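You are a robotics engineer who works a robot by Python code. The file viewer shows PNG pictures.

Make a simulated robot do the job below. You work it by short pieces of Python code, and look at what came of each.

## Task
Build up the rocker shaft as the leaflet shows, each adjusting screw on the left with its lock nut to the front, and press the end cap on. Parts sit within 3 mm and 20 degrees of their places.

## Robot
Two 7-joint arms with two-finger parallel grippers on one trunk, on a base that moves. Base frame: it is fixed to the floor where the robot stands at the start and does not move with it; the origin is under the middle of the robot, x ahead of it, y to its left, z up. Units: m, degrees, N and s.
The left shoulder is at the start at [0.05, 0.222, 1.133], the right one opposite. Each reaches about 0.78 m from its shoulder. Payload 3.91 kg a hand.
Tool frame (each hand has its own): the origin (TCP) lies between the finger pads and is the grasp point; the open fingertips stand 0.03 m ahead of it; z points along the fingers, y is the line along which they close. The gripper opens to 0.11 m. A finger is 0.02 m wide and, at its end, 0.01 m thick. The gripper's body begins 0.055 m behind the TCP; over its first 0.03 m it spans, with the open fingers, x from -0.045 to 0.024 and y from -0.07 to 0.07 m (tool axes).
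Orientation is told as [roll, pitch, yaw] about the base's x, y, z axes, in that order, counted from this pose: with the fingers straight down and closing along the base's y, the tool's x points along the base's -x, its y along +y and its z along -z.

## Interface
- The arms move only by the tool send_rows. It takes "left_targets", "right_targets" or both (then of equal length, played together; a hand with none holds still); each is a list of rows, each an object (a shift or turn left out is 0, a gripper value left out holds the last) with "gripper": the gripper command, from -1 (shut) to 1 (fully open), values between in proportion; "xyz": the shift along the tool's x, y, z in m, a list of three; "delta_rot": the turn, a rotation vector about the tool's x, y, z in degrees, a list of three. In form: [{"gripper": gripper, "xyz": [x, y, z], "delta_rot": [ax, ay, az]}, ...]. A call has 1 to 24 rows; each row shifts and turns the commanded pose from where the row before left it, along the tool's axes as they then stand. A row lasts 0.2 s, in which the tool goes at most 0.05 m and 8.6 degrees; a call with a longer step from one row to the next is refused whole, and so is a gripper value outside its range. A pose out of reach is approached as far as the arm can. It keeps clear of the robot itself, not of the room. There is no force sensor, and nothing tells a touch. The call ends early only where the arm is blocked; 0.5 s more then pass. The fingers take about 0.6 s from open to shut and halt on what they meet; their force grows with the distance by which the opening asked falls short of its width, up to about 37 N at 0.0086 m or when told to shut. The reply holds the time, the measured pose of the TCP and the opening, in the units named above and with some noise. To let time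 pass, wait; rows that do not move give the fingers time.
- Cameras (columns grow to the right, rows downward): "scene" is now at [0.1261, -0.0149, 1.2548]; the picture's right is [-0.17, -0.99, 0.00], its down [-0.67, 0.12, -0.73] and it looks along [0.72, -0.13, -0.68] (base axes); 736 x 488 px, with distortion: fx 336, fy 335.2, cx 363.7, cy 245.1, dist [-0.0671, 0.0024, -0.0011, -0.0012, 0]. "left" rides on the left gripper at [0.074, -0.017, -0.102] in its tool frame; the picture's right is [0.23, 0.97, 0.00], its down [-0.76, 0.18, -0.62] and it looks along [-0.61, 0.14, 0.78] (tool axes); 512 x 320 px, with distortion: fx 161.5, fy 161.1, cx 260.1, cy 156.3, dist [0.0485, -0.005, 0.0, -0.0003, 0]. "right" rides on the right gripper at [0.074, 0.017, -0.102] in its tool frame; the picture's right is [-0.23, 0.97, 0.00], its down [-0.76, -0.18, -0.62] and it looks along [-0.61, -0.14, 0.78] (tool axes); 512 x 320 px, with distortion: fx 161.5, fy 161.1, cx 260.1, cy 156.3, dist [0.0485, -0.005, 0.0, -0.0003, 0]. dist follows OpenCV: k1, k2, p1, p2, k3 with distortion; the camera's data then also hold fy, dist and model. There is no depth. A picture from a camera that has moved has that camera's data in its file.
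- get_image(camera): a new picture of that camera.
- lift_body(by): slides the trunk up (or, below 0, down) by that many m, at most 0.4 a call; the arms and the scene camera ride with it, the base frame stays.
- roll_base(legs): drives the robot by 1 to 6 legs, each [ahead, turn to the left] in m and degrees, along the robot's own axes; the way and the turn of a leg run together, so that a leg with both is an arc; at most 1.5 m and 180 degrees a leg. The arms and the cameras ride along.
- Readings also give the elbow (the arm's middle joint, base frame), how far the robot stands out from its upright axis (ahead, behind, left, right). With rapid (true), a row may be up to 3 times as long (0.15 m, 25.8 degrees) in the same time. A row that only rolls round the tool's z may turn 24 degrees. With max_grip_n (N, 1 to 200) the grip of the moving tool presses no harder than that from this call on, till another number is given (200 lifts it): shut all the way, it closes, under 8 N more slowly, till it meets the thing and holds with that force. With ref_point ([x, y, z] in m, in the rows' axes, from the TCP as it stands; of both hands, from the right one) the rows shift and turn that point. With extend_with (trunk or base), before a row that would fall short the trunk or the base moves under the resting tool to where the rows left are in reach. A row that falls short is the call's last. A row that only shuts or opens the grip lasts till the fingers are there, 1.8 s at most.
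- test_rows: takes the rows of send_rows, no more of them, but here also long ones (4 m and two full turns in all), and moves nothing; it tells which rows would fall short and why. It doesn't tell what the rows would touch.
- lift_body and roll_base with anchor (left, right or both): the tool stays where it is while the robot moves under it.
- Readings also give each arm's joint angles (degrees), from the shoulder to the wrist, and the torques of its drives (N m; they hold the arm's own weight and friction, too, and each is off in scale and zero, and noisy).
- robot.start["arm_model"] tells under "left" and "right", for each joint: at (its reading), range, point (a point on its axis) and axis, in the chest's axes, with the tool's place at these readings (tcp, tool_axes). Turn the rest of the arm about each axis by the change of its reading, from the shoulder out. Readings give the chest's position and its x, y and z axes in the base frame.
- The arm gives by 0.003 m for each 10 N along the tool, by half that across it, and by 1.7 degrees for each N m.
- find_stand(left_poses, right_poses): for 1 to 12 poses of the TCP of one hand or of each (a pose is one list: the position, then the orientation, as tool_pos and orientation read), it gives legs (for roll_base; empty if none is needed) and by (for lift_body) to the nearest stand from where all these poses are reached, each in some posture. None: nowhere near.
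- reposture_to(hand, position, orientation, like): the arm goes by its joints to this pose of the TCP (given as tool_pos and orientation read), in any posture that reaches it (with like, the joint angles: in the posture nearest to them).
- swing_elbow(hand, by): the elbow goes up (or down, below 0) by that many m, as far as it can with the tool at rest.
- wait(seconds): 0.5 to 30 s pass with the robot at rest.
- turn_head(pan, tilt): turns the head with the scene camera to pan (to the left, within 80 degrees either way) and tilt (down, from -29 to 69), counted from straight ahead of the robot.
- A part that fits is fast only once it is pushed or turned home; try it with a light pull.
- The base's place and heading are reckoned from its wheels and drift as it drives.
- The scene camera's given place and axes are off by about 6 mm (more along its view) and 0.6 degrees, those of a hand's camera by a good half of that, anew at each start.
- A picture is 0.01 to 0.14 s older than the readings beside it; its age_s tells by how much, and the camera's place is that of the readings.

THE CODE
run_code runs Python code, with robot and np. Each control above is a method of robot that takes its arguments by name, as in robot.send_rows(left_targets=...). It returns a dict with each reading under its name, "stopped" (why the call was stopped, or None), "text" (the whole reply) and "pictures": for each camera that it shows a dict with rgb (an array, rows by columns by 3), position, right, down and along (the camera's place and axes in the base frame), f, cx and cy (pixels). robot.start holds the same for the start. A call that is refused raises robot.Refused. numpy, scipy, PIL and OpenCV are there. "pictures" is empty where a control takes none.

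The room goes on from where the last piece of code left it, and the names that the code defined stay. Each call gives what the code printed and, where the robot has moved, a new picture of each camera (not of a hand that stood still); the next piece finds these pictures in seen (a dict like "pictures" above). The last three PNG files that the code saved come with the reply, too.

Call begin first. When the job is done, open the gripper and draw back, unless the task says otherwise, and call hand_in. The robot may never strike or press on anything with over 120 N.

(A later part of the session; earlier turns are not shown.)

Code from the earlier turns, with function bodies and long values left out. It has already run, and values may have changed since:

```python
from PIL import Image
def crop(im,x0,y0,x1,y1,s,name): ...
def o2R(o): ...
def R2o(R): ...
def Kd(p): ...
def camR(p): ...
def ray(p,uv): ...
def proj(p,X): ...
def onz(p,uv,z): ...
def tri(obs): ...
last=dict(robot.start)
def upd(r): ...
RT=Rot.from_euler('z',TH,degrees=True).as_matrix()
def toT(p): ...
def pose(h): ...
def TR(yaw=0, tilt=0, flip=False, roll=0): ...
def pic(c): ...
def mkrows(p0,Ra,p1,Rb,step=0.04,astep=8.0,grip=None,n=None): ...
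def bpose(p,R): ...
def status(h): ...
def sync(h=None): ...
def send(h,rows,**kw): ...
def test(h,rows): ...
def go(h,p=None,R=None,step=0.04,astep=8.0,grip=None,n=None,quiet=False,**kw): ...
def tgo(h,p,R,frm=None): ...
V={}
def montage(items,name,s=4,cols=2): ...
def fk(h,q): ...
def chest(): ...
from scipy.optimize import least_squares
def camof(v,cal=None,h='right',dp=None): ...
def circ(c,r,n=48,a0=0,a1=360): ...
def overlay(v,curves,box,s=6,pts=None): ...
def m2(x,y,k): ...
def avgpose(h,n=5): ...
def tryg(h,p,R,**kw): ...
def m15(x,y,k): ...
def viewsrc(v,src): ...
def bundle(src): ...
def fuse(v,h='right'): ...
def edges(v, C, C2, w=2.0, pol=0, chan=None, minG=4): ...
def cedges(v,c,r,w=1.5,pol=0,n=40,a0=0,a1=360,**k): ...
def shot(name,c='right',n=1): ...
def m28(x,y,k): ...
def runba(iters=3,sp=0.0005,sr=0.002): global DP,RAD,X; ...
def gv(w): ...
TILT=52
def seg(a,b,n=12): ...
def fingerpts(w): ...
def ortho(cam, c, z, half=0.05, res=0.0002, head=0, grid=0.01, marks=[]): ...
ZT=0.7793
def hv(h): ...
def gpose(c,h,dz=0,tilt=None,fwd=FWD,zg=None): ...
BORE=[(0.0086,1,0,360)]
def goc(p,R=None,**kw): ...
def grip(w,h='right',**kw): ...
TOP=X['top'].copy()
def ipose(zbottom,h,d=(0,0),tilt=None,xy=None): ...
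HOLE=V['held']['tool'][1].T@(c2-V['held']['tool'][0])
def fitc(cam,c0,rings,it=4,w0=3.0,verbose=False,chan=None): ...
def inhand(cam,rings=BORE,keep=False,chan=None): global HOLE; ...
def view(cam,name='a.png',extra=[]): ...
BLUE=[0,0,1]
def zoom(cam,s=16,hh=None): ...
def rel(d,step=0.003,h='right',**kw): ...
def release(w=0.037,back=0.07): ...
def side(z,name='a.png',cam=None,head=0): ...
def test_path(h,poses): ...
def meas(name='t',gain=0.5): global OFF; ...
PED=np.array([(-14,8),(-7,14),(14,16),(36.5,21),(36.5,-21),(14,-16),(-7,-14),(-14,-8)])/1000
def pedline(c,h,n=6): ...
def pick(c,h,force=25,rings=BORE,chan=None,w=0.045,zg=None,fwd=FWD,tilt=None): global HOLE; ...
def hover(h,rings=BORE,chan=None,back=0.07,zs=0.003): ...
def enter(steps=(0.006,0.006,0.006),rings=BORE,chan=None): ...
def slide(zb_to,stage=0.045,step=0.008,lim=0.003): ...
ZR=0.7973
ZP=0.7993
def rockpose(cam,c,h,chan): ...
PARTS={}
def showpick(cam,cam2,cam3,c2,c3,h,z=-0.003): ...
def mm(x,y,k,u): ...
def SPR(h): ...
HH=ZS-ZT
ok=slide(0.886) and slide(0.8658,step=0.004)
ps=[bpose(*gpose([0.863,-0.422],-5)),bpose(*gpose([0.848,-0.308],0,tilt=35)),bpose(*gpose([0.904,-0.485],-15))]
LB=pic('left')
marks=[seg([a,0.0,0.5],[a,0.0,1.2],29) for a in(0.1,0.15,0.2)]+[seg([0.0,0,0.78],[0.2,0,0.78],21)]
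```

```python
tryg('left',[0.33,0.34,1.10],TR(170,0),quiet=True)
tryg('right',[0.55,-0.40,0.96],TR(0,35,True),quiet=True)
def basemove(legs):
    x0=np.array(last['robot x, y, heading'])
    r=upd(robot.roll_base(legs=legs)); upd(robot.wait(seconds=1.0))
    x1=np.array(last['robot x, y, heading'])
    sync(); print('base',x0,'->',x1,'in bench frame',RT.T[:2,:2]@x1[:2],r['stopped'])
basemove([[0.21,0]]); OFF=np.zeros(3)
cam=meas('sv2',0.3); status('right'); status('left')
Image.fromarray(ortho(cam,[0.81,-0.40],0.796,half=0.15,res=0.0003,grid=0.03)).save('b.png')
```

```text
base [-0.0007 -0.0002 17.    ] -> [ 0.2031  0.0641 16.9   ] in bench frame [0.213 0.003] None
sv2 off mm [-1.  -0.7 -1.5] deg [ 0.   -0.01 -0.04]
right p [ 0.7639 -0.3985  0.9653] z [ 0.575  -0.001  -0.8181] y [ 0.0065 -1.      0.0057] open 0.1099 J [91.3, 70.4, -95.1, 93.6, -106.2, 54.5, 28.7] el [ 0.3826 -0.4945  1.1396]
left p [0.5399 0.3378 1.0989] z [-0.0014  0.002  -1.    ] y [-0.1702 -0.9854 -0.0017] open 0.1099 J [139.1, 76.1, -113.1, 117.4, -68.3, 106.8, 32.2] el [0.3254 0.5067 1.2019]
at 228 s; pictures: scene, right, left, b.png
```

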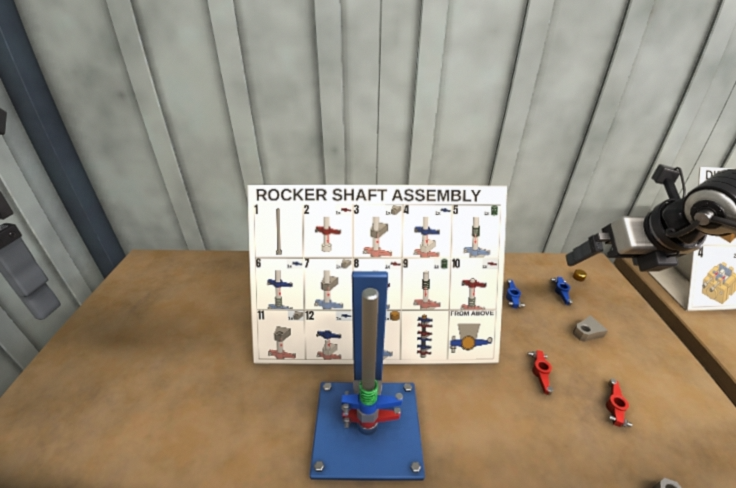

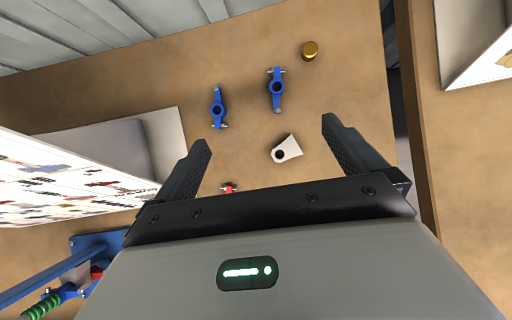

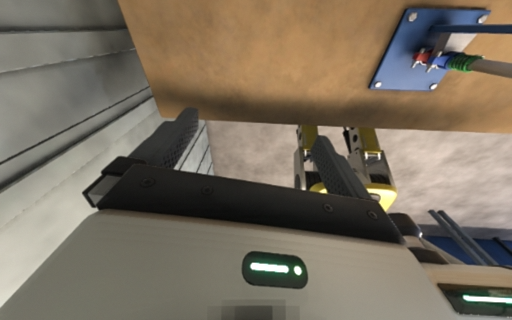

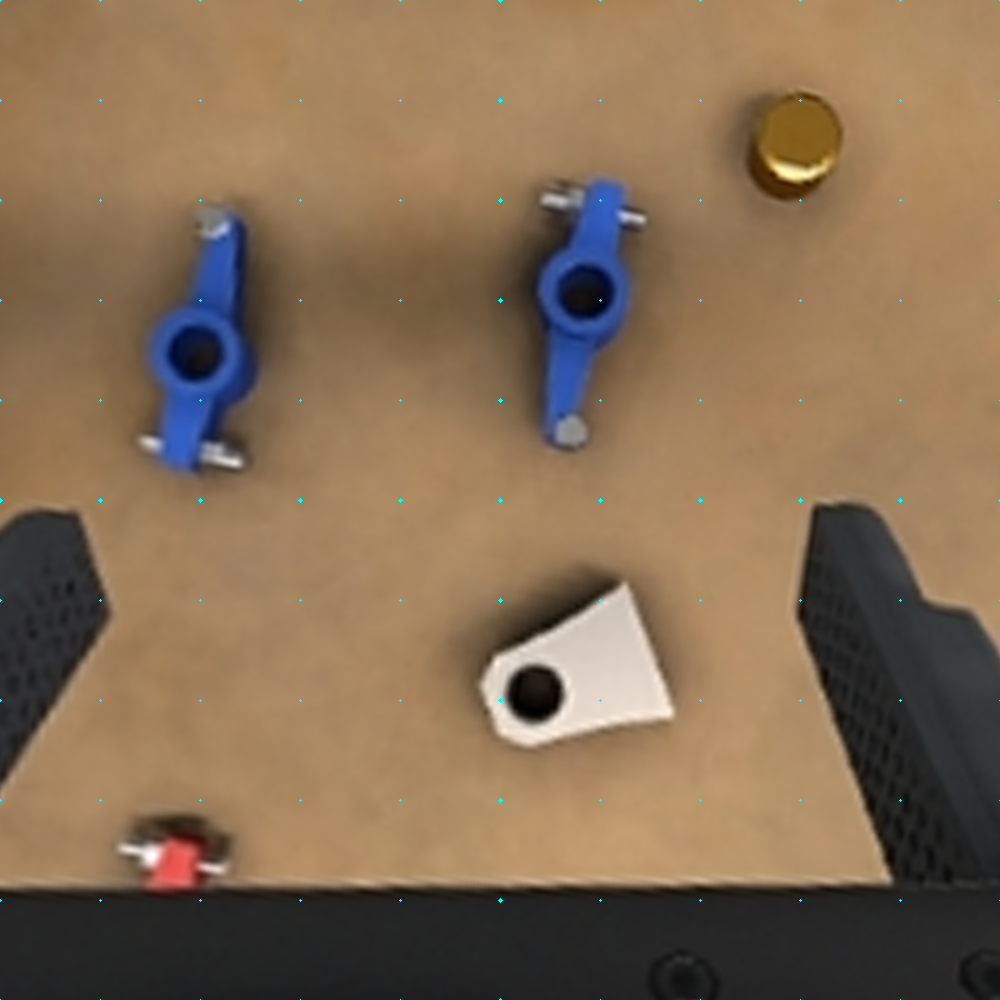

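```python
cam=camof(V['sv2'])
PARTS['blue2']=rockpose(cam,np.array([0.8724,-0.4252]),-12.6,BLUE)
PARTS['blue1']=rockpose(cam,np.array([0.8544,-0.3085]),166,BLUE)
def pedpose(cam,c,h):
    c=fitc(cam,np.r_[c[:2],ZP],BORE,verbose=True)
    idx=[1,2,3,4,5]
    def pts(x,sh=0,out=0):
        P=np.array([np.r_[x[:2],ZP]+f*hv(x[2])+l*hv(x[2]+90) for f,l in PED]); o=[]
        for i in idx:
            a,b=P[i],P[(i+1)%8]; t=(b-a)/np.linalg.norm(b-a); n=np.array([-t[1],t[0],0])
            o.append(seg(a+0.15*(b-a),a+0.85*(b-a),8)+sh*t+out*n)
        return np.concatenate(o)
    x=np.r_[c[:2],h]
    for w in(3,1.5,1):
        e,n,ok,G=edges(cam,pts(x),(pts(x,0.0005),pts(x,0,0.0005)),w)
        s=least_squares(lambda y:np.r_[np.sum((proj(cam,pts(y))-e)*n,1)[ok],(y[:2]-c[:2])/0.0003],x,x_scale=[.001,.001,1],loss='soft_l1',f_scale=0.3); x=s.x
    print('pedestal',c,'heading %.1f'%x[2],'rms %.2f'%np.sqrt(np.mean(s.fun**2))); return c,x[2]
PARTS['ped3']=pedpose(cam,np.array([0.752,-0.4105]),-69.6)
ZV=0.8125
c,h=PARTS['ped3']; HH=0.020
kw=dict(tilt=0,fwd=-0.0035,zg=ZV)
dst=np.array([0.545,-0.27,ZP])
print(test_path('right',[gpose(c,h,0.08,**kw),gpose(c,h,**kw),gpose(c,h,0.05,**kw),gpose(dst,-5,0.05,**kw),gpose(dst,-5,**kw)]))
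if tryg('right',*gpose(c,h,0.08,**kw),quiet=True,grip=gv(0.055)):
    cam,cam2,c2=pick(c,h,force=30,w=0.055,**kw)
    rel([0,0,0.04],0.01); cam3=meas(); c3=inhand(cam3); status('right'); showpick(cam,cam2,cam3,c2,c3,h,0)
```

```text
fit [ 0.8719 -0.4256  0.7973] scale 0.979 rms 0.15 n 41
fit [ 0.8311 -0.4214  0.7942] scale 1.002 rms 0.15 n 41
rocker [ 0.8719 -0.4256  0.7973] heading -12.7 arm 0.0411
fit [ 0.8536 -0.3093  0.7973] scale 0.978 rms 0.17 n 41
fit [ 0.8937 -0.3137  0.7942] scale 1.003 rms 0.35 n 39
rocker [ 0.8536 -0.3093  0.7973] heading 166.9 arm 0.0403
fit [ 0.752  -0.4105  0.7993] scale 1.001 rms 0.09 n 41
pedestal [ 0.752  -0.4105  0.7993] heading -69.2 rms 0.15
every row is in reach
t off mm [-2.2 -2.7 -2.9] deg [-0.13 -0.19  0.21]
fit [ 0.7515 -0.4123  0.7993] scale 0.998 rms 0.30 n 41
t off mm [ 0.8 -2.1 -2.8] deg [-0.11 -0.17  0.17]
fit [ 0.7528 -0.4117  0.7993] scale 1.001 rms 0.28 n 41
pre off mm [-0.  -1.4 -1.6] deg [-0.12 -0.18  0.16]
fit [ 0.7522 -0.4109  0.7993] scale 1.003 rms 0.33 n 41
opening 0.0311
held off mm [-0.1 -1.4 -1.6] deg [-0.13 -0.17  0.16]
fit [ 0.7526 -0.4106  0.7993] scale 1.016 rms 0.34 n 41
HOLE [-0.0043  0.0001  0.0139]
t off mm [-1.7 -2.7 -1. ] deg [-0.08 -0.2   0.12]
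hole [ 0.751  -0.412   0.8399] rel. shaft mm [ 173.7 -409.6 -214.8] seen shift mm [0.1 0.3 0. ]
right p [ 0.7523 -0.4154  0.8533] z [ 0.0029 -0.0026 -1.    ] y [-0.9336 -0.3584 -0.0017] open 0.031 J [81.3, 49.4, -93.4, 57.0, -89.4, 78.4, 76.9] el [ 0.47   -0.4362  1.102 ]
at 238 s; pictures: scene, right, a.png
```

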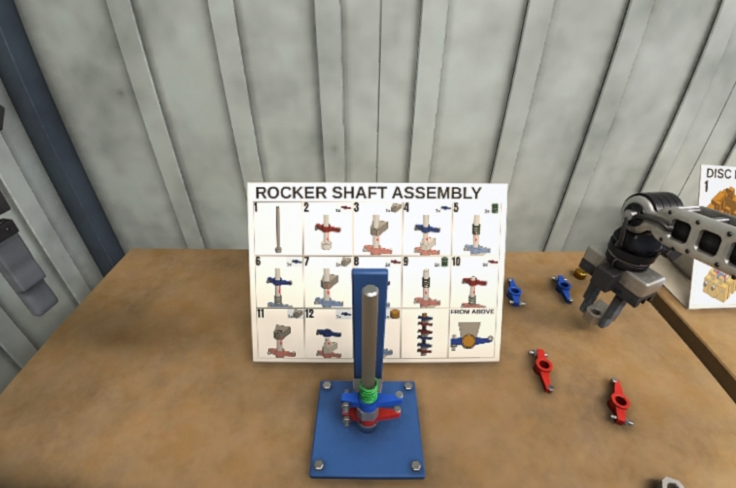

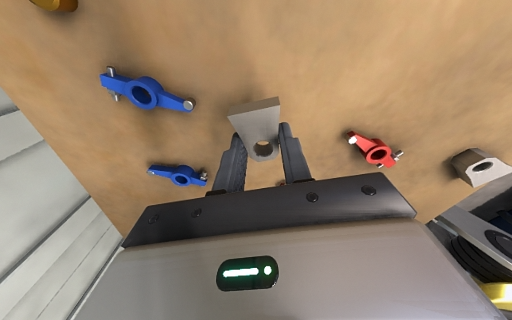

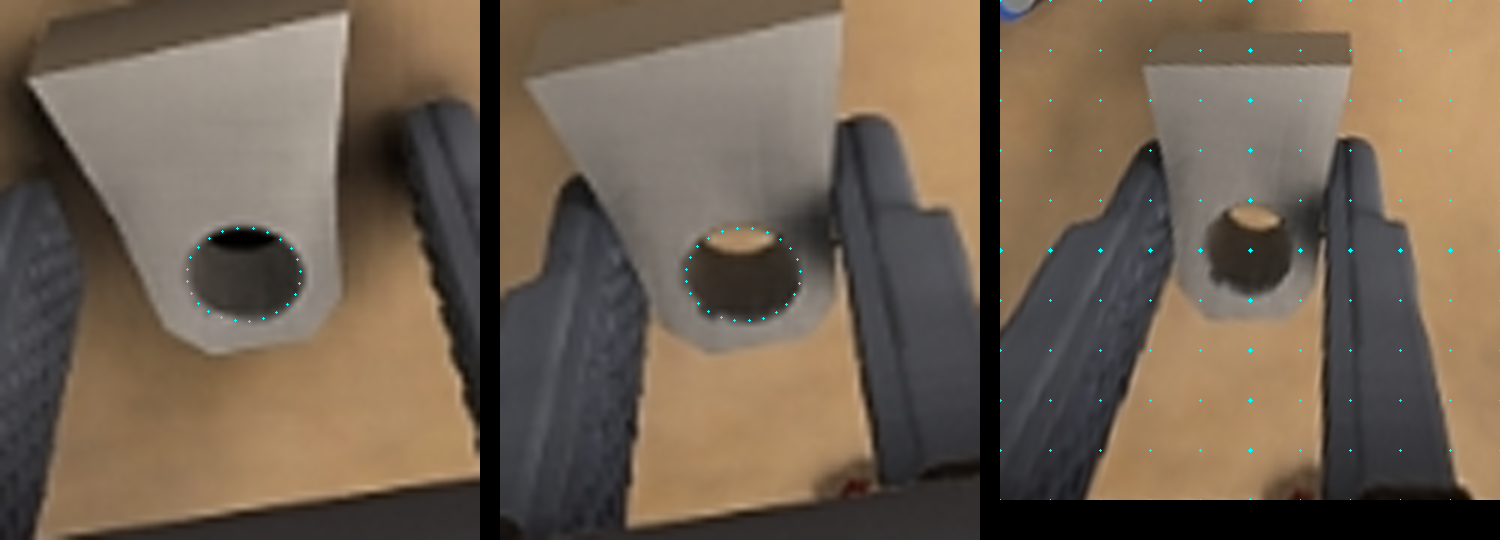

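```python
def place(xy,h,tilt,w=0.05,lift=0.04,up=0.06):
    R=TR(h,tilt,True); p=np.array([xy[0],xy[1],ZT+HH+0.0003])-R@HOLE
    assert tryg('right',p+[0,0,lift]-OFF,R,quiet=True,step=0.035)
    meas(); goc(p+[0,0,0.006],R,step=0.012); cam=meas(); inhand(cam)
    goc(p,R,step=0.003); meas(gain=0.2)
    grip(w); upd(robot.wait(seconds=0.5))
    rel([0,0,0.025],0.012); rel([0,0,up-0.025],0.03)
    return meas(gain=0.3)
cam=place(dst,-5,0)
PARTS['ped3']=pedpose(cam,dst,-5); status('right')
Image.fromarray(ortho(cam,dst,ZP,half=0.06)).save('a.png')
c,h=PARTS['blue1']; kw=dict(tilt=28,fwd=0.009,zg=0.8135)
d2=np.array([0.58,-0.50])
print(test_path('right',[gpose([0.66,-0.36],-13,0.06,**kw),gpose(c,h-180,0.06,**kw),gpose(c,h-180,**kw),gpose(c,h-180,0.05,**kw),gpose([0.7,-0.42],-40,0.05,**kw),gpose(d2,-110,0.05,**kw),gpose(d2,-110,**kw)]))
```

```text
t off mm [-2.3 -1.8 -3. ] deg [ 0.12 -0.1  -0.02]
t off mm [-1.5 -1.9 -3.3] deg [ 0.11 -0.07 -0.03]
hole [ 0.5452 -0.27    0.8044] rel. shaft mm [ -32.1 -267.7 -250.3] seen shift mm [-0.1  0.3  0. ]
t off mm [-2.  -2.1 -0.4] deg [ 0.11 -0.08 -0.08]
opening 0.05
t off mm [-2.8 -0.2 -0.4] deg [ 0.1  -0.1  -0.08]
fit [ 0.545  -0.2701  0.7993] scale 1.016 rms 0.17 n 41
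pedestal [ 0.545  -0.2701  0.7993] heading -5.1 rms 0.23
right p [ 0.5494 -0.2679  0.8755] z [ 0.0002  0.0017 -1.    ] y [-0.0872 -0.9962 -0.0017] open 0.05 J [82.7, 71.0, -96.5, 127.2, -100.2, 80.7, 62.4] el [ 0.3769 -0.4959  1.1148]
every row is in reach
at 247 s; pictures: scene, right, a.png
```

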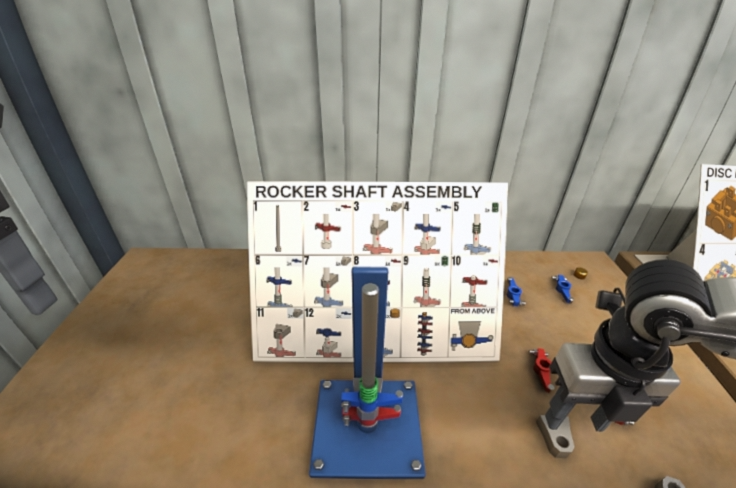

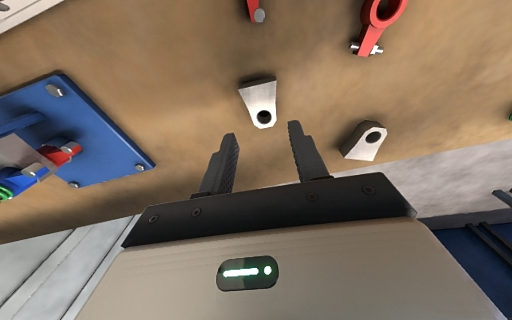

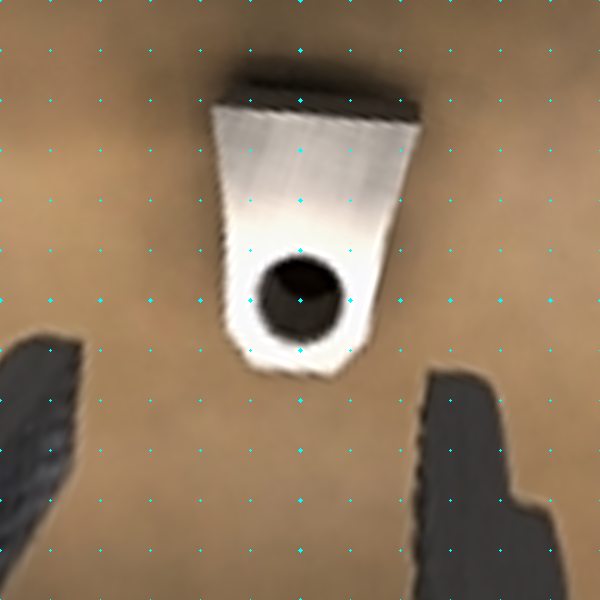

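```python
k=camof(V['sv2'])
for u in[(178,106),(187,152)]: print(onz(k,u,0.781))
k2=camof(V['sv1']); print(onz(k2,(111,87),0.781), onz(camof(V['r1j']),m15(518,1121,4),0.781))
sc=pic('scene'); print(onz(sc,(500,362),0.781), onz(sc,(508,183),1.047))
assert tryg('right',[0.70,-0.40,0.90],TR(10,28,True),quiet=True)
assert tryg('right',[0.83,-0.37,0.89],TR(10,28,True),quiet=True)
cam=meas('sv3',0.3); status('right')
Image.fromarray(overlay(cam,[seg([0.69,-0.233,0.78],[0.825,-0.233,1.047],30),seg([0.69,-0.233,0.78],[0.87,-0.233,0.78],20)],(0,0,400,300),3)).save('a.png')
PARTS['blue1']=rockpose(cam,*PARTS['blue1'],BLUE);PARTS['blue2']=rockpose(cam,*PARTS['blue2'],BLUE)
```

```text
[ 0.8807 -0.2263  0.781 ]
[ 0.7867 -0.2251  0.781 ]
[ 0.6903 -0.2275  0.781 ] [ 0.6915 -0.2277  0.781 ]
[ 0.6894 -0.2294  0.781 ] [ 0.8282 -0.2236  1.047 ]
sv3 off mm [-1.9 -1.8 -0.9] deg [-0.02 -0.23 -0.01]
right p [ 0.8286 -0.3714  0.8893] z [ 0.4654  0.0821 -0.8813] y [ 0.1736 -0.9848  0.    ] open 0.05 J [78.7, 51.7, -87.1, 66.7, -97.3, 53.8, 6.7] el [ 0.4614 -0.4425  1.0995]
fit [ 0.8537 -0.311   0.7973] scale 0.976 rms 0.18 n 41
fit [ 0.8946 -0.3148  0.7942] scale 1.002 rms 0.12 n 41
rocker [ 0.8537 -0.311   0.7973] heading 167.9 arm 0.0411
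fit [ 0.8722 -0.427   0.7973] scale 0.985 rms 0.18 n 41
fit [ 0.8337 -0.4253  0.7942] scale 1.002 rms 0.16 n 19
rocker [ 0.8722 -0.427   0.7973] heading -9.4 arm 0.0386
at 251 s; pictures: scene, right, a.png
```

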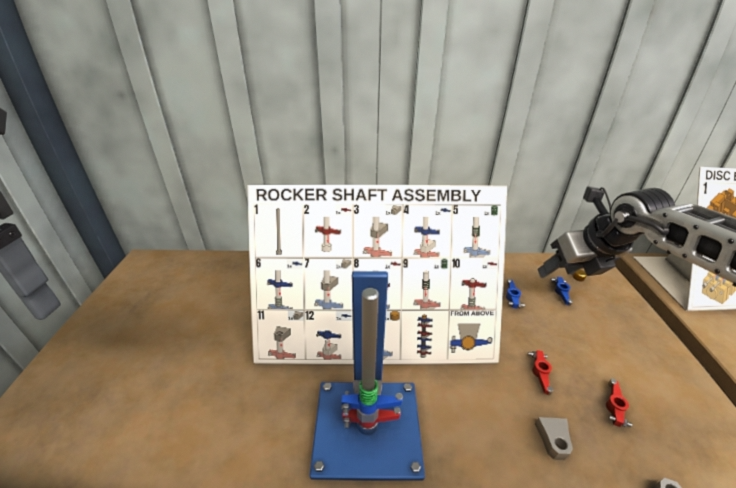

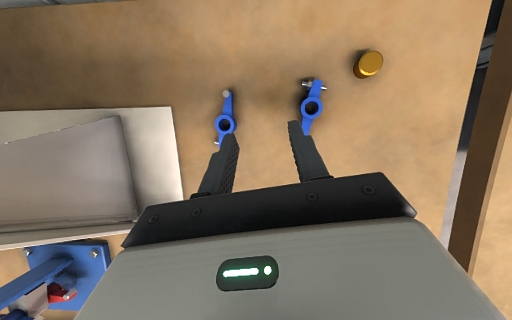

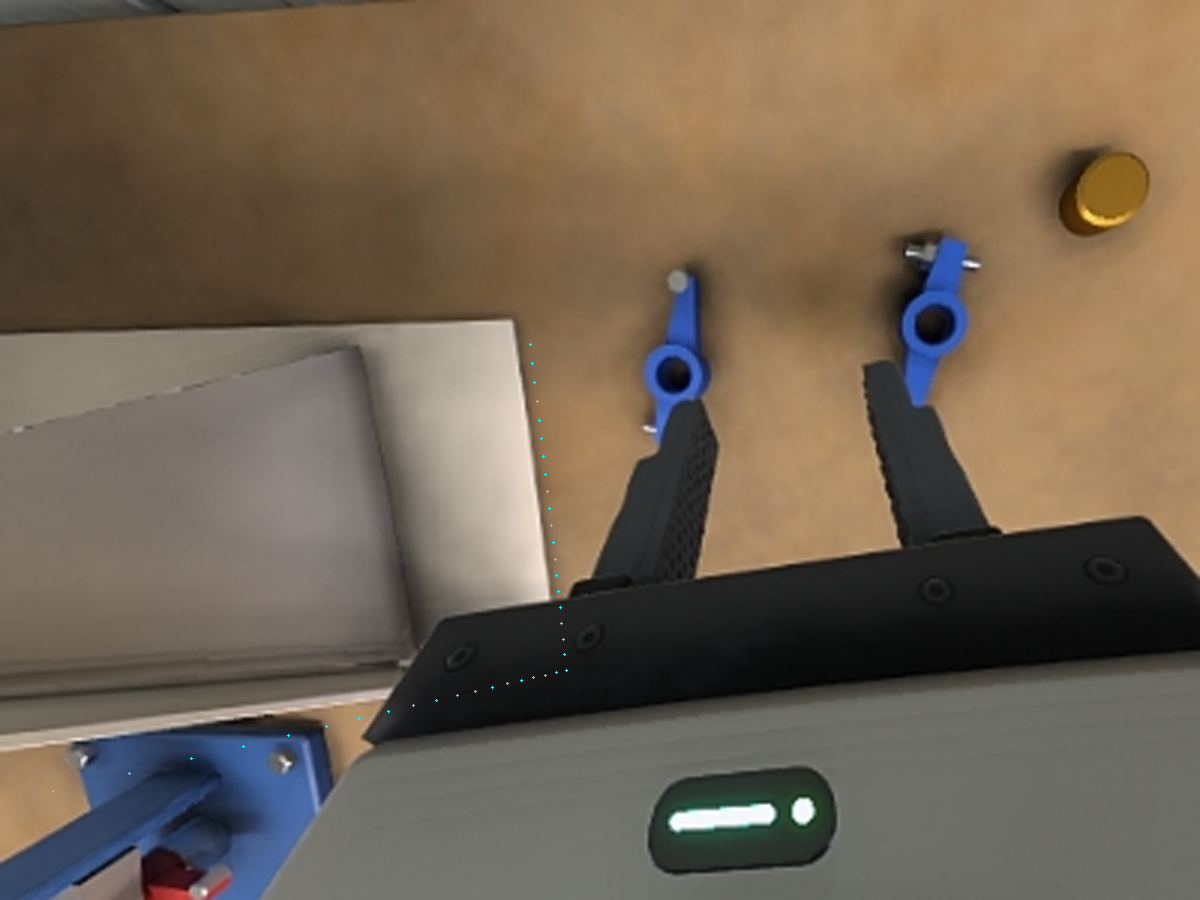

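```python
c,hr=PARTS['blue1']; h=3; HH=0.018; kw=dict(tilt=28,fwd=0.009,zg=0.8135)
assert tryg('right',*gpose(c+[0,-0.03,0],h,0.045,**kw),quiet=True,grip=gv(0.045))
cam,cam2,c2=pick(c,h,force=25,w=0.045,chan=BLUE,**kw)
rel([0,-0.005,0.04],0.01); cam3=meas(); c3=inhand(cam3,chan=BLUE); status('right'); showpick(cam,cam2,cam3,c2,c3,h)
print(test_path('right',[gpose([0.82,-0.37],0,0.05,**kw),gpose([0.7,-0.42],-40,0.05,**kw),gpose(d2,-95,0.05,**kw),gpose(d2,-95,**kw)]))
```

```text
t off mm [-0.9 -0.1 -1. ] deg [ 0.09 -0.17 -0.12]
fit [ 0.8533 -0.3091  0.7973] scale 0.979 rms 0.18 n 41
t off mm [-1.  -0.9 -0.8] deg [ 0.14 -0.15 -0.1 ]
fit [ 0.8533 -0.3101  0.7973] scale 1.005 rms 0.33 n 39
pre off mm [-0.2 -1.5 -1.7] deg [ 0.1  -0.16 -0.15]
fit [ 0.8552 -0.3097  0.7973] scale 0.983 rms 0.34 n 33
opening 0.0259
held off mm [-0.  -2.1 -1.3] deg [ 0.01 -0.18 -0.12]
fit [ 0.8549 -0.3109  0.7973] scale 1.041 rms 0.44 n 29
HOLE [ 0.0008 -0.0004  0.0185]
t off mm [-0.1 -1.1 -2.4] deg [ 0.08 -0.16 -0.1 ]
hole [ 0.8548 -0.3148  0.8362] rel. shaft mm [ 277.5 -312.5 -218.5] seen shift mm [ 0.6 -1.2  0. ]
right p [ 0.8463 -0.315   0.8521] z [ 0.4719  0.0257 -0.8813] y [ 0.0514 -0.9987 -0.0015] open 0.0259 J [77.2, 43.0, -90.5, 64.9, -106.3, 51.6, 24.9] el [ 0.4888 -0.4105  1.0842]
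every row is in reach
at 260 s; pictures: scene, right, a.png
```

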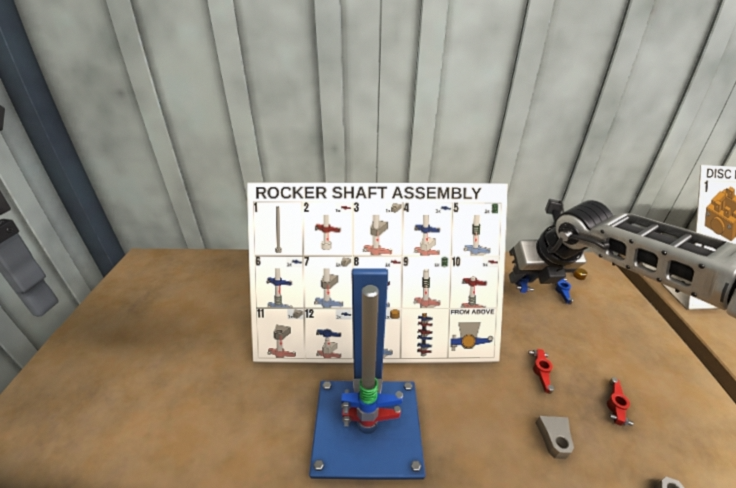

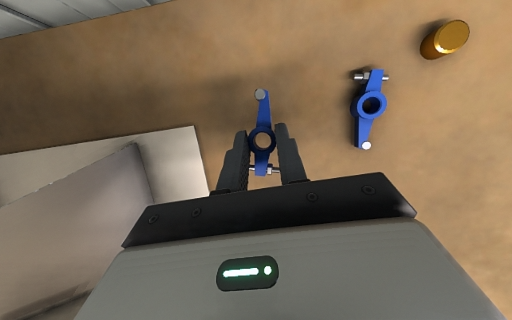

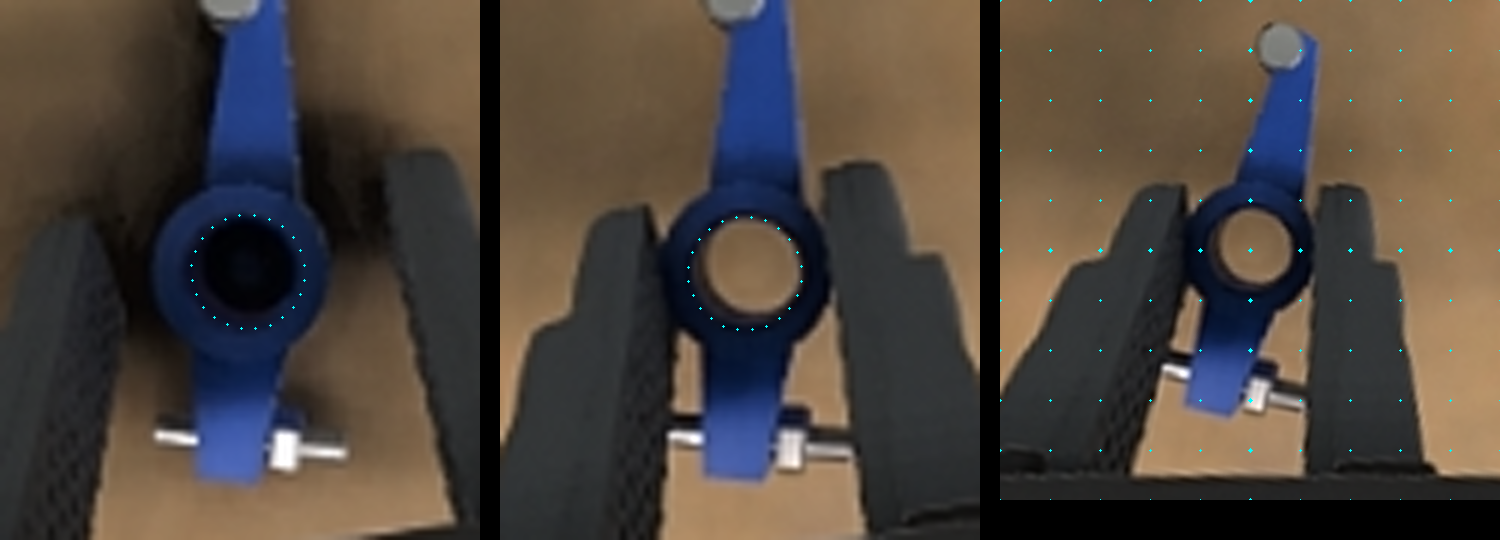

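```python
assert tryg('right',*gpose([0.82,-0.38],0,0.05,**kw),quiet=True)
assert tryg('right',*gpose([0.7,-0.43],-40,0.05,**kw),quiet=True)
cam=place(d2,-95,28,w=0.045)
PARTS['blue1']=rockpose(cam,d2,70,BLUE); status('right')
Image.fromarray(ortho(cam,d2,ZR,half=0.06)).save('a.png')
print(tri([(camof(V['sv2']),(310,48.5)),(camof(V['sv3']),(371,62)),(camof(V['t']) if False else cam3,(452.5,35))]))
```

```text
t off mm [-0.9 -0.8 -1.8] deg [ 0.07 -0.05 -0.08]
t off mm [-2.1 -1.9 -2.2] deg [ 0.1  -0.04 -0.01]
hole [ 0.5785 -0.5008  0.8032] rel. shaft mm [   1.3 -498.5 -251.5] seen shift mm [-0.3 -0.7  0. ]
t off mm [-2.  -2.  -1.7] deg [ 0.05 -0.11  0.05]
opening 0.0448
t off mm [-0.7 -2.2 -0.6] deg [ 0.08 -0.03 -0.05]
fit [ 0.5793 -0.5011  0.7973] scale 0.994 rms 0.18 n 41
fit [ 0.5703 -0.5406  0.7942] scale 0.949 rms 0.31 n 41
rocker [ 0.5793 -0.5011  0.7973] heading 70.4 arm 0.0406
right p [ 0.5816 -0.4906  0.8751] z [-0.039  -0.4663 -0.8838] y [-0.9963  0.0863 -0.0015] open 0.0448 J [70.6, 80.2, -86.0, 106.2, -120.9, 92.0, 124.5] el [ 0.3312 -0.5134  1.1133]
(array([ 0.9203, -0.4912,  0.7953]), [array([ 0.3, -0.4]), array([-0.7,  0.1]), array([0.1, 0.4])])
at 272 s; pictures: scene, right, a.png
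```

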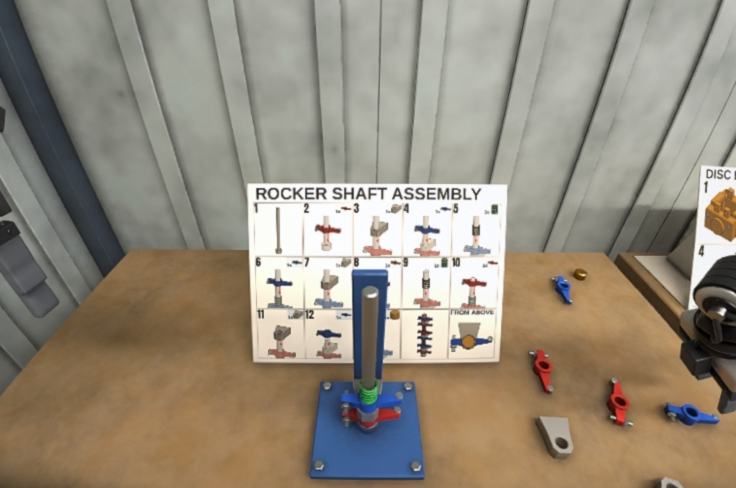

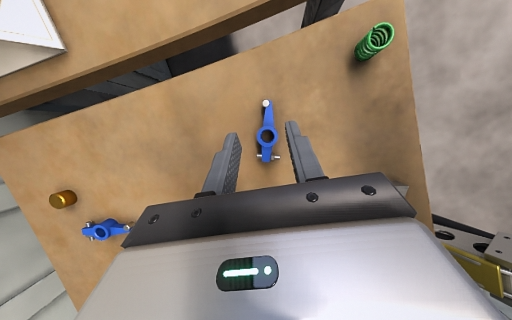

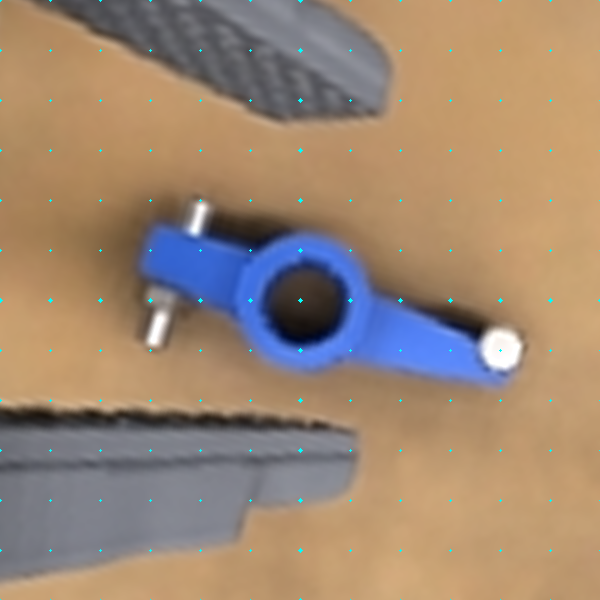

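```python
cc=np.array([0.9203,-0.4912,0.7955])
print(test_path('right',[gpose([0.72,-0.48],-30,0.07,**kw),gpose(cc,-5,0.05),gpose(cc,-5)]))
assert tryg('right',*gpose([0.72,-0.48],-30,0.07,**kw),quiet=True)
assert tryg('right',*gpose(cc,-5,0.04),quiet=True)
cam=meas('c1'); status('right')
ims=[]
for k in(cam,camof(V['sv2']),camof(V['sv3']),cam3):
    u=proj(k,cc); ims.append(overlay(k,[circ(cc,0.011,24),circ(np.r_[cc[:2],ZT],0.0125,24)],(u[0]-30,u[1]-25,u[0]+30,u[1]+30),10))
montage(ims,'a.png',1)
```

```text
right hand would fall short: row 6 (row 6: the arm is stretched; short by 0.003 m and 0.0 degrees; the last pose is in reach with the trunk moved by -0.05 m; with extend_with the robot looks for a place from which the rows are in reach)
c1 off mm [-1.7  0.6  0.2] deg [-0.12  0.15 -0.22]
right p [ 0.9028 -0.4885  0.8483] z [ 0.7835 -0.0734 -0.617 ] y [-0.0916 -0.9958  0.0022] open 0.0448 J [67.1, 38.9, -75.0, 26.8, -82.8, 23.6, -19.2] el [ 0.4911 -0.3906  1.044 ]
at 276 s; pictures: scene, right, a.png
```

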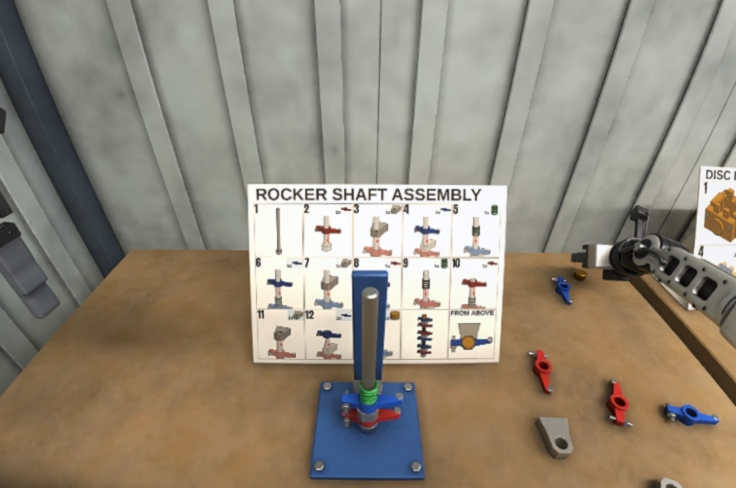

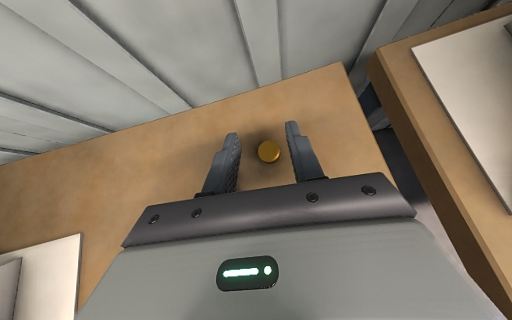

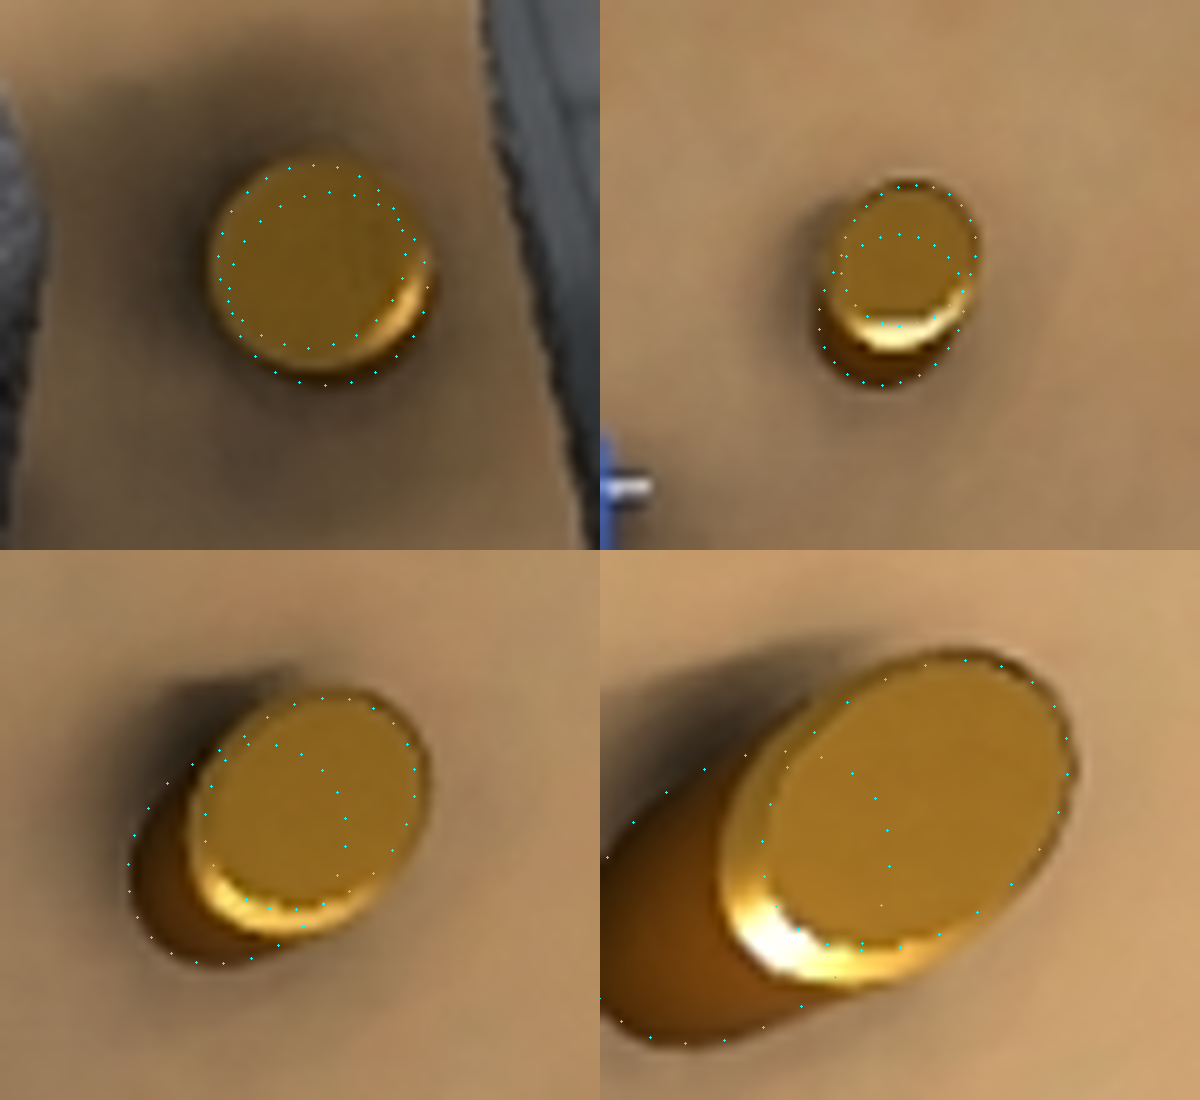

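```python
r=upd(robot.lift_body(by=-0.06,anchor='both')); upd(robot.wait(seconds=0.5)); sync(); OFF=np.zeros(3); status('right'); print(last['chest position'],last['robot x, y, heading'])
CAPR=[(0.0128,0,0,360)]; ZC=0.7935; cc[2]=ZC; HH=ZC-ZT
cam=meas(gain=0.3); cc=fitc(cam,cc,CAPR,verbose=True)
cam,cam2,c2=pick(cc,-5,force=20,rings=CAPR,w=0.045)
rel([0,0,0.05],0.012); cam3=meas(); c3=inhand(cam3,CAPR); status('right')
u=proj(cam2,c2)
montage([overlay(k,[circ(q,0.0128,24)],(u[0]-40,u[1]-35,u[0]+40,u[1]+45),6) for k,q in((cam,c2),(cam3,c3))],'a.png',1,2)
```

```text
right p [ 0.9027 -0.4877  0.8499] z [ 0.7835 -0.0734 -0.617 ] y [-0.0916 -0.9958  0.0022] open 0.0448 J [75.9, 46.8, -84.9, 40.5, -90.6, 27.5, -2.3] el [ 0.4761 -0.4245  1.0171]
[0.2037, 0.0611, 1.0723] [0.203, 0.0641, 16.9]
t off mm [-0.1 -1.8 -0.5] deg [-0.01  0.04  0.03]
fit [ 0.9203 -0.4916  0.7935] scale 1.011 rms 0.22 n 39
t off mm [-0.5 -2.4 -0.3] deg [ 0.06 -0.08  0.21]
fit [ 0.9204 -0.4912  0.7935] scale 1.014 rms 0.22 n 39
t off mm [ 0.1 -2.6  1.2] deg [-0.03 -0.07  0.28]
fit [ 0.921  -0.491   0.7935] scale 1.007 rms 0.37 n 40
pre off mm [ 1.  -2.7  0.6] deg [ 0.01 -0.07  0.27]
fit [ 0.9207 -0.4916  0.7935] scale 0.977 rms 0.47 n 39
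opening 0.0255
held off mm [ 0.9 -3.   0.6] deg [-0.   -0.08  0.2 ]
fit [ 0.9215 -0.4916  0.7935] scale 1.017 rms 0.26 n 34
HOLE [-0.0024 -0.0004  0.0214]
t off mm [ 0.2 -2.4 -1.3] deg [-0.05 -0.08  0.07]
hole [ 0.9208 -0.491   0.8416] rel. shaft mm [ 343.5 -488.7 -213.1] seen shift mm [0.  0.1 0. ]
right p [ 0.9051 -0.4888  0.8578] z [ 0.786  -0.0691 -0.6143] y [-0.0868 -0.9962  0.0011] open 0.0255 J [76.4, 46.5, -84.0, 39.8, -89.9, 28.4, -4.0] el [ 0.4782 -0.4231  1.0222]
at 287 s; pictures: scene, right, a.png
```

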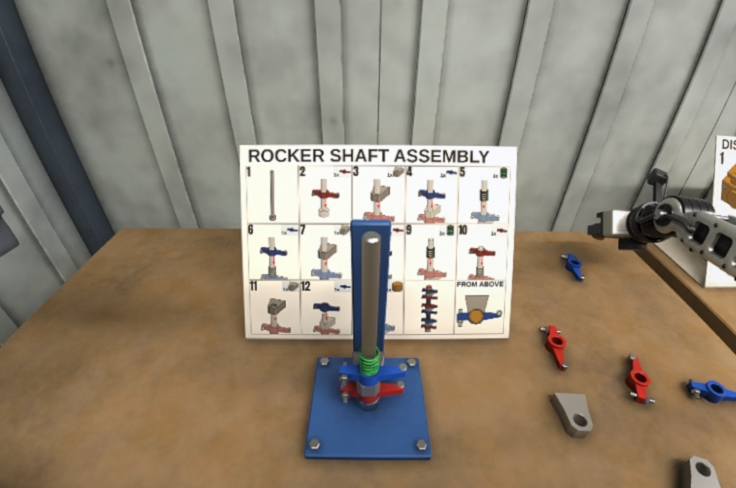

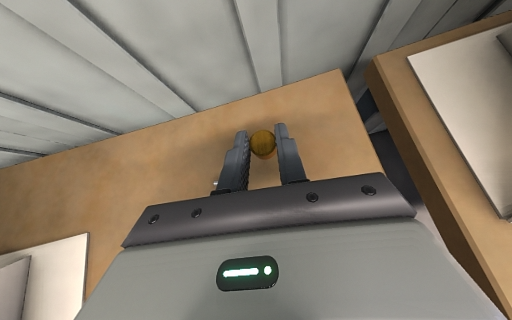

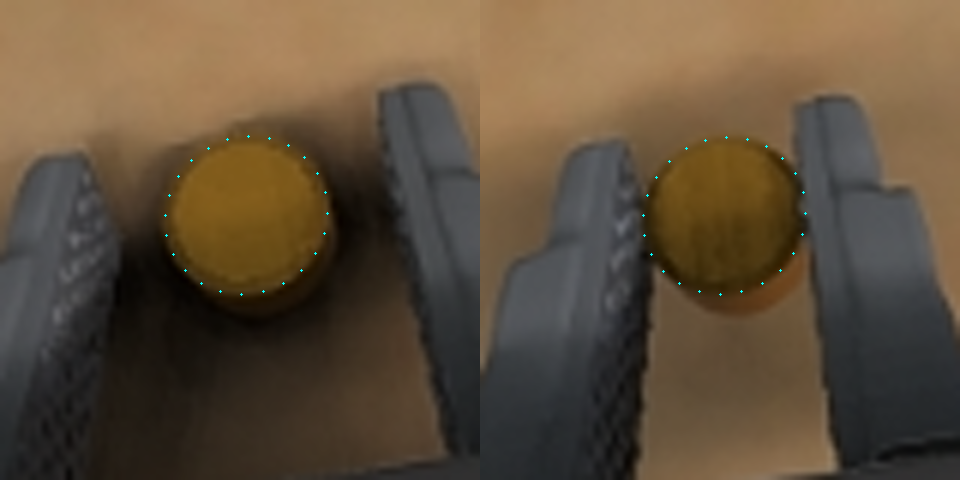

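```python
d3=np.array([0.59,-0.165])
print(test_path('right',[gpose([0.72,-0.42],20,0.07),gpose(d3,65,0.07),gpose(d3,65)]))
assert tryg('right',*gpose([0.72,-0.42],20,0.07),quiet=True)
assert tryg('right',*gpose([0.60,-0.28],50,0.07),quiet=True)
cam=place(d3,65,TILT,w=0.042)
PARTS['cap']=(fitc(cam,np.r_[d3,ZC],CAPR,verbose=True),0); status('right')
c,h=PARTS['blue2']; h=-12.7
HH=0.018; HOLE=np.array([0.0008,0,0.0198])
print(test_path('right',[gpose([0.60,-0.28],50,0.07),gpose([0.72,-0.42],10,0.07),gpose(c,h,0.05),gpose(c,h),gpose(c,h,0.1),gpose([0.65,-0.35],50,0.25),ipose(1.07,90),ipose(0.897,90)]))
```

```text
every row is in reach
t off mm [-1.2 -5.  -2.9] deg [-0.13 -0.14  0.4 ]
t off mm [-0.7 -4.3 -1.3] deg [-0.15 -0.12  0.4 ]
hole [ 0.5896 -0.1655  0.8001] rel. shaft mm [  12.4 -163.2 -254.6] seen shift mm [1.1 1.3 0. ]
t off mm [-0.8 -3.2 -0.9] deg [-0.02 -0.15  0.4 ]
opening 0.0425
t off mm [-1.6 -3.1 -3.3] deg [-0.1  -0.13  0.37]
fit [ 0.5889 -0.1641  0.7935] scale 1.006 rms 0.27 n 36
right p [ 0.5822 -0.1772  0.8674] z [ 0.3303  0.7155 -0.6157] y [ 0.909  -0.4169  0.0032] open 0.0425 J [62.5, 81.4, -81.9, 128.9, -78.9, 29.7, -33.7] el [ 0.321  -0.5131  1.0521]
every row is in reach
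at 298 s; pictures: scene, right
```

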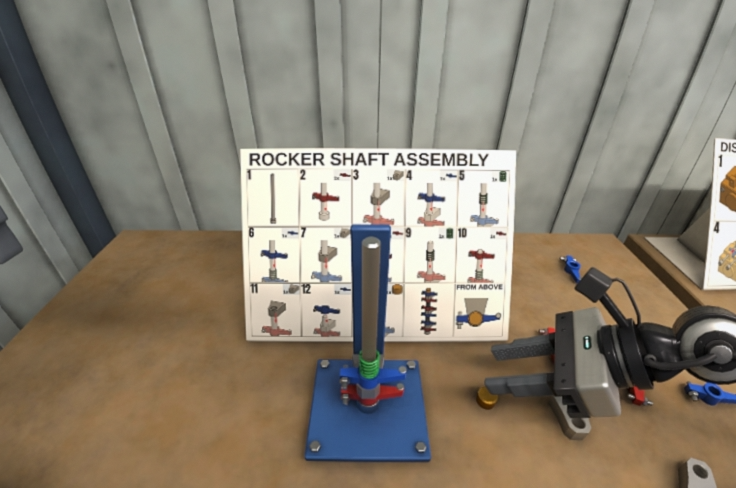

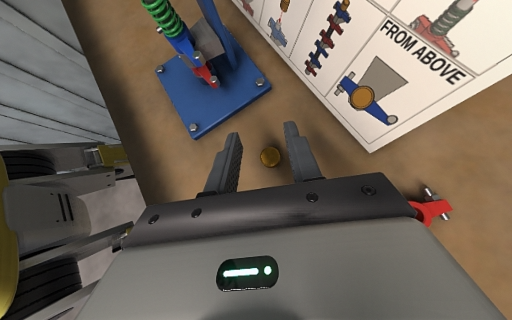

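```python
assert tryg('right',*gpose([0.60,-0.29],50,0.07),quiet=True)
assert tryg('right',*gpose([0.72,-0.42],10,0.07),quiet=True)
assert tryg('right',*gpose(c,h,0.06),quiet=True)
meas()
cam,cam2,c2=pick(c,h,force=25,chan=BLUE)
rel([0,0,0.05],0.012); cam3=meas(); c3=inhand(cam3,chan=BLUE); status('right')
showpick(cam,cam2,cam3,c2,c3,h)
```

```text
t off mm [ 1.9 -1.2 -1. ] deg [0.17 0.02 0.33]
t off mm [ 1.8 -3.7 -1.4] deg [0.19 0.03 0.3 ]
fit [ 0.8727 -0.4271  0.7973] scale 0.981 rms 0.25 n 40
t off mm [ 1.6 -3.4 -1.7] deg [0.17 0.04 0.31]
fit [ 0.8729 -0.4262  0.7973] scale 0.965 rms 0.26 n 41
pre off mm [ 0.3 -2.3 -0.9] deg [0.18 0.05 0.31]
fit [ 0.8725 -0.426   0.7973] scale 0.974 rms 0.23 n 41
opening 0.0266
held off mm [ 0.3 -2.6 -0.7] deg [0.12 0.06 0.26]
fit [ 0.8728 -0.4254  0.7973] scale 0.960 rms 0.33 n 41
HOLE [ 0.001  -0.0002  0.0208]
t off mm [-1.3 -2.5 -0.6] deg [0.18 0.03 0.26]
hole [ 0.8713 -0.4253  0.8474] rel. shaft mm [ 294.1 -423.  -207.3] seen shift mm [-0.9 -0.3  0. ]
right p [ 0.8548 -0.4214  0.8599] z [ 0.7687 -0.1683 -0.617 ] y [-0.2155 -0.9765 -0.0022] open 0.0264 J [65.3, 56.4, -70.6, 75.5, -137.7, 43.0, 46.9] el [ 0.4313 -0.4565  1.0036]
at 310 s; pictures: scene, right, a.png
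```

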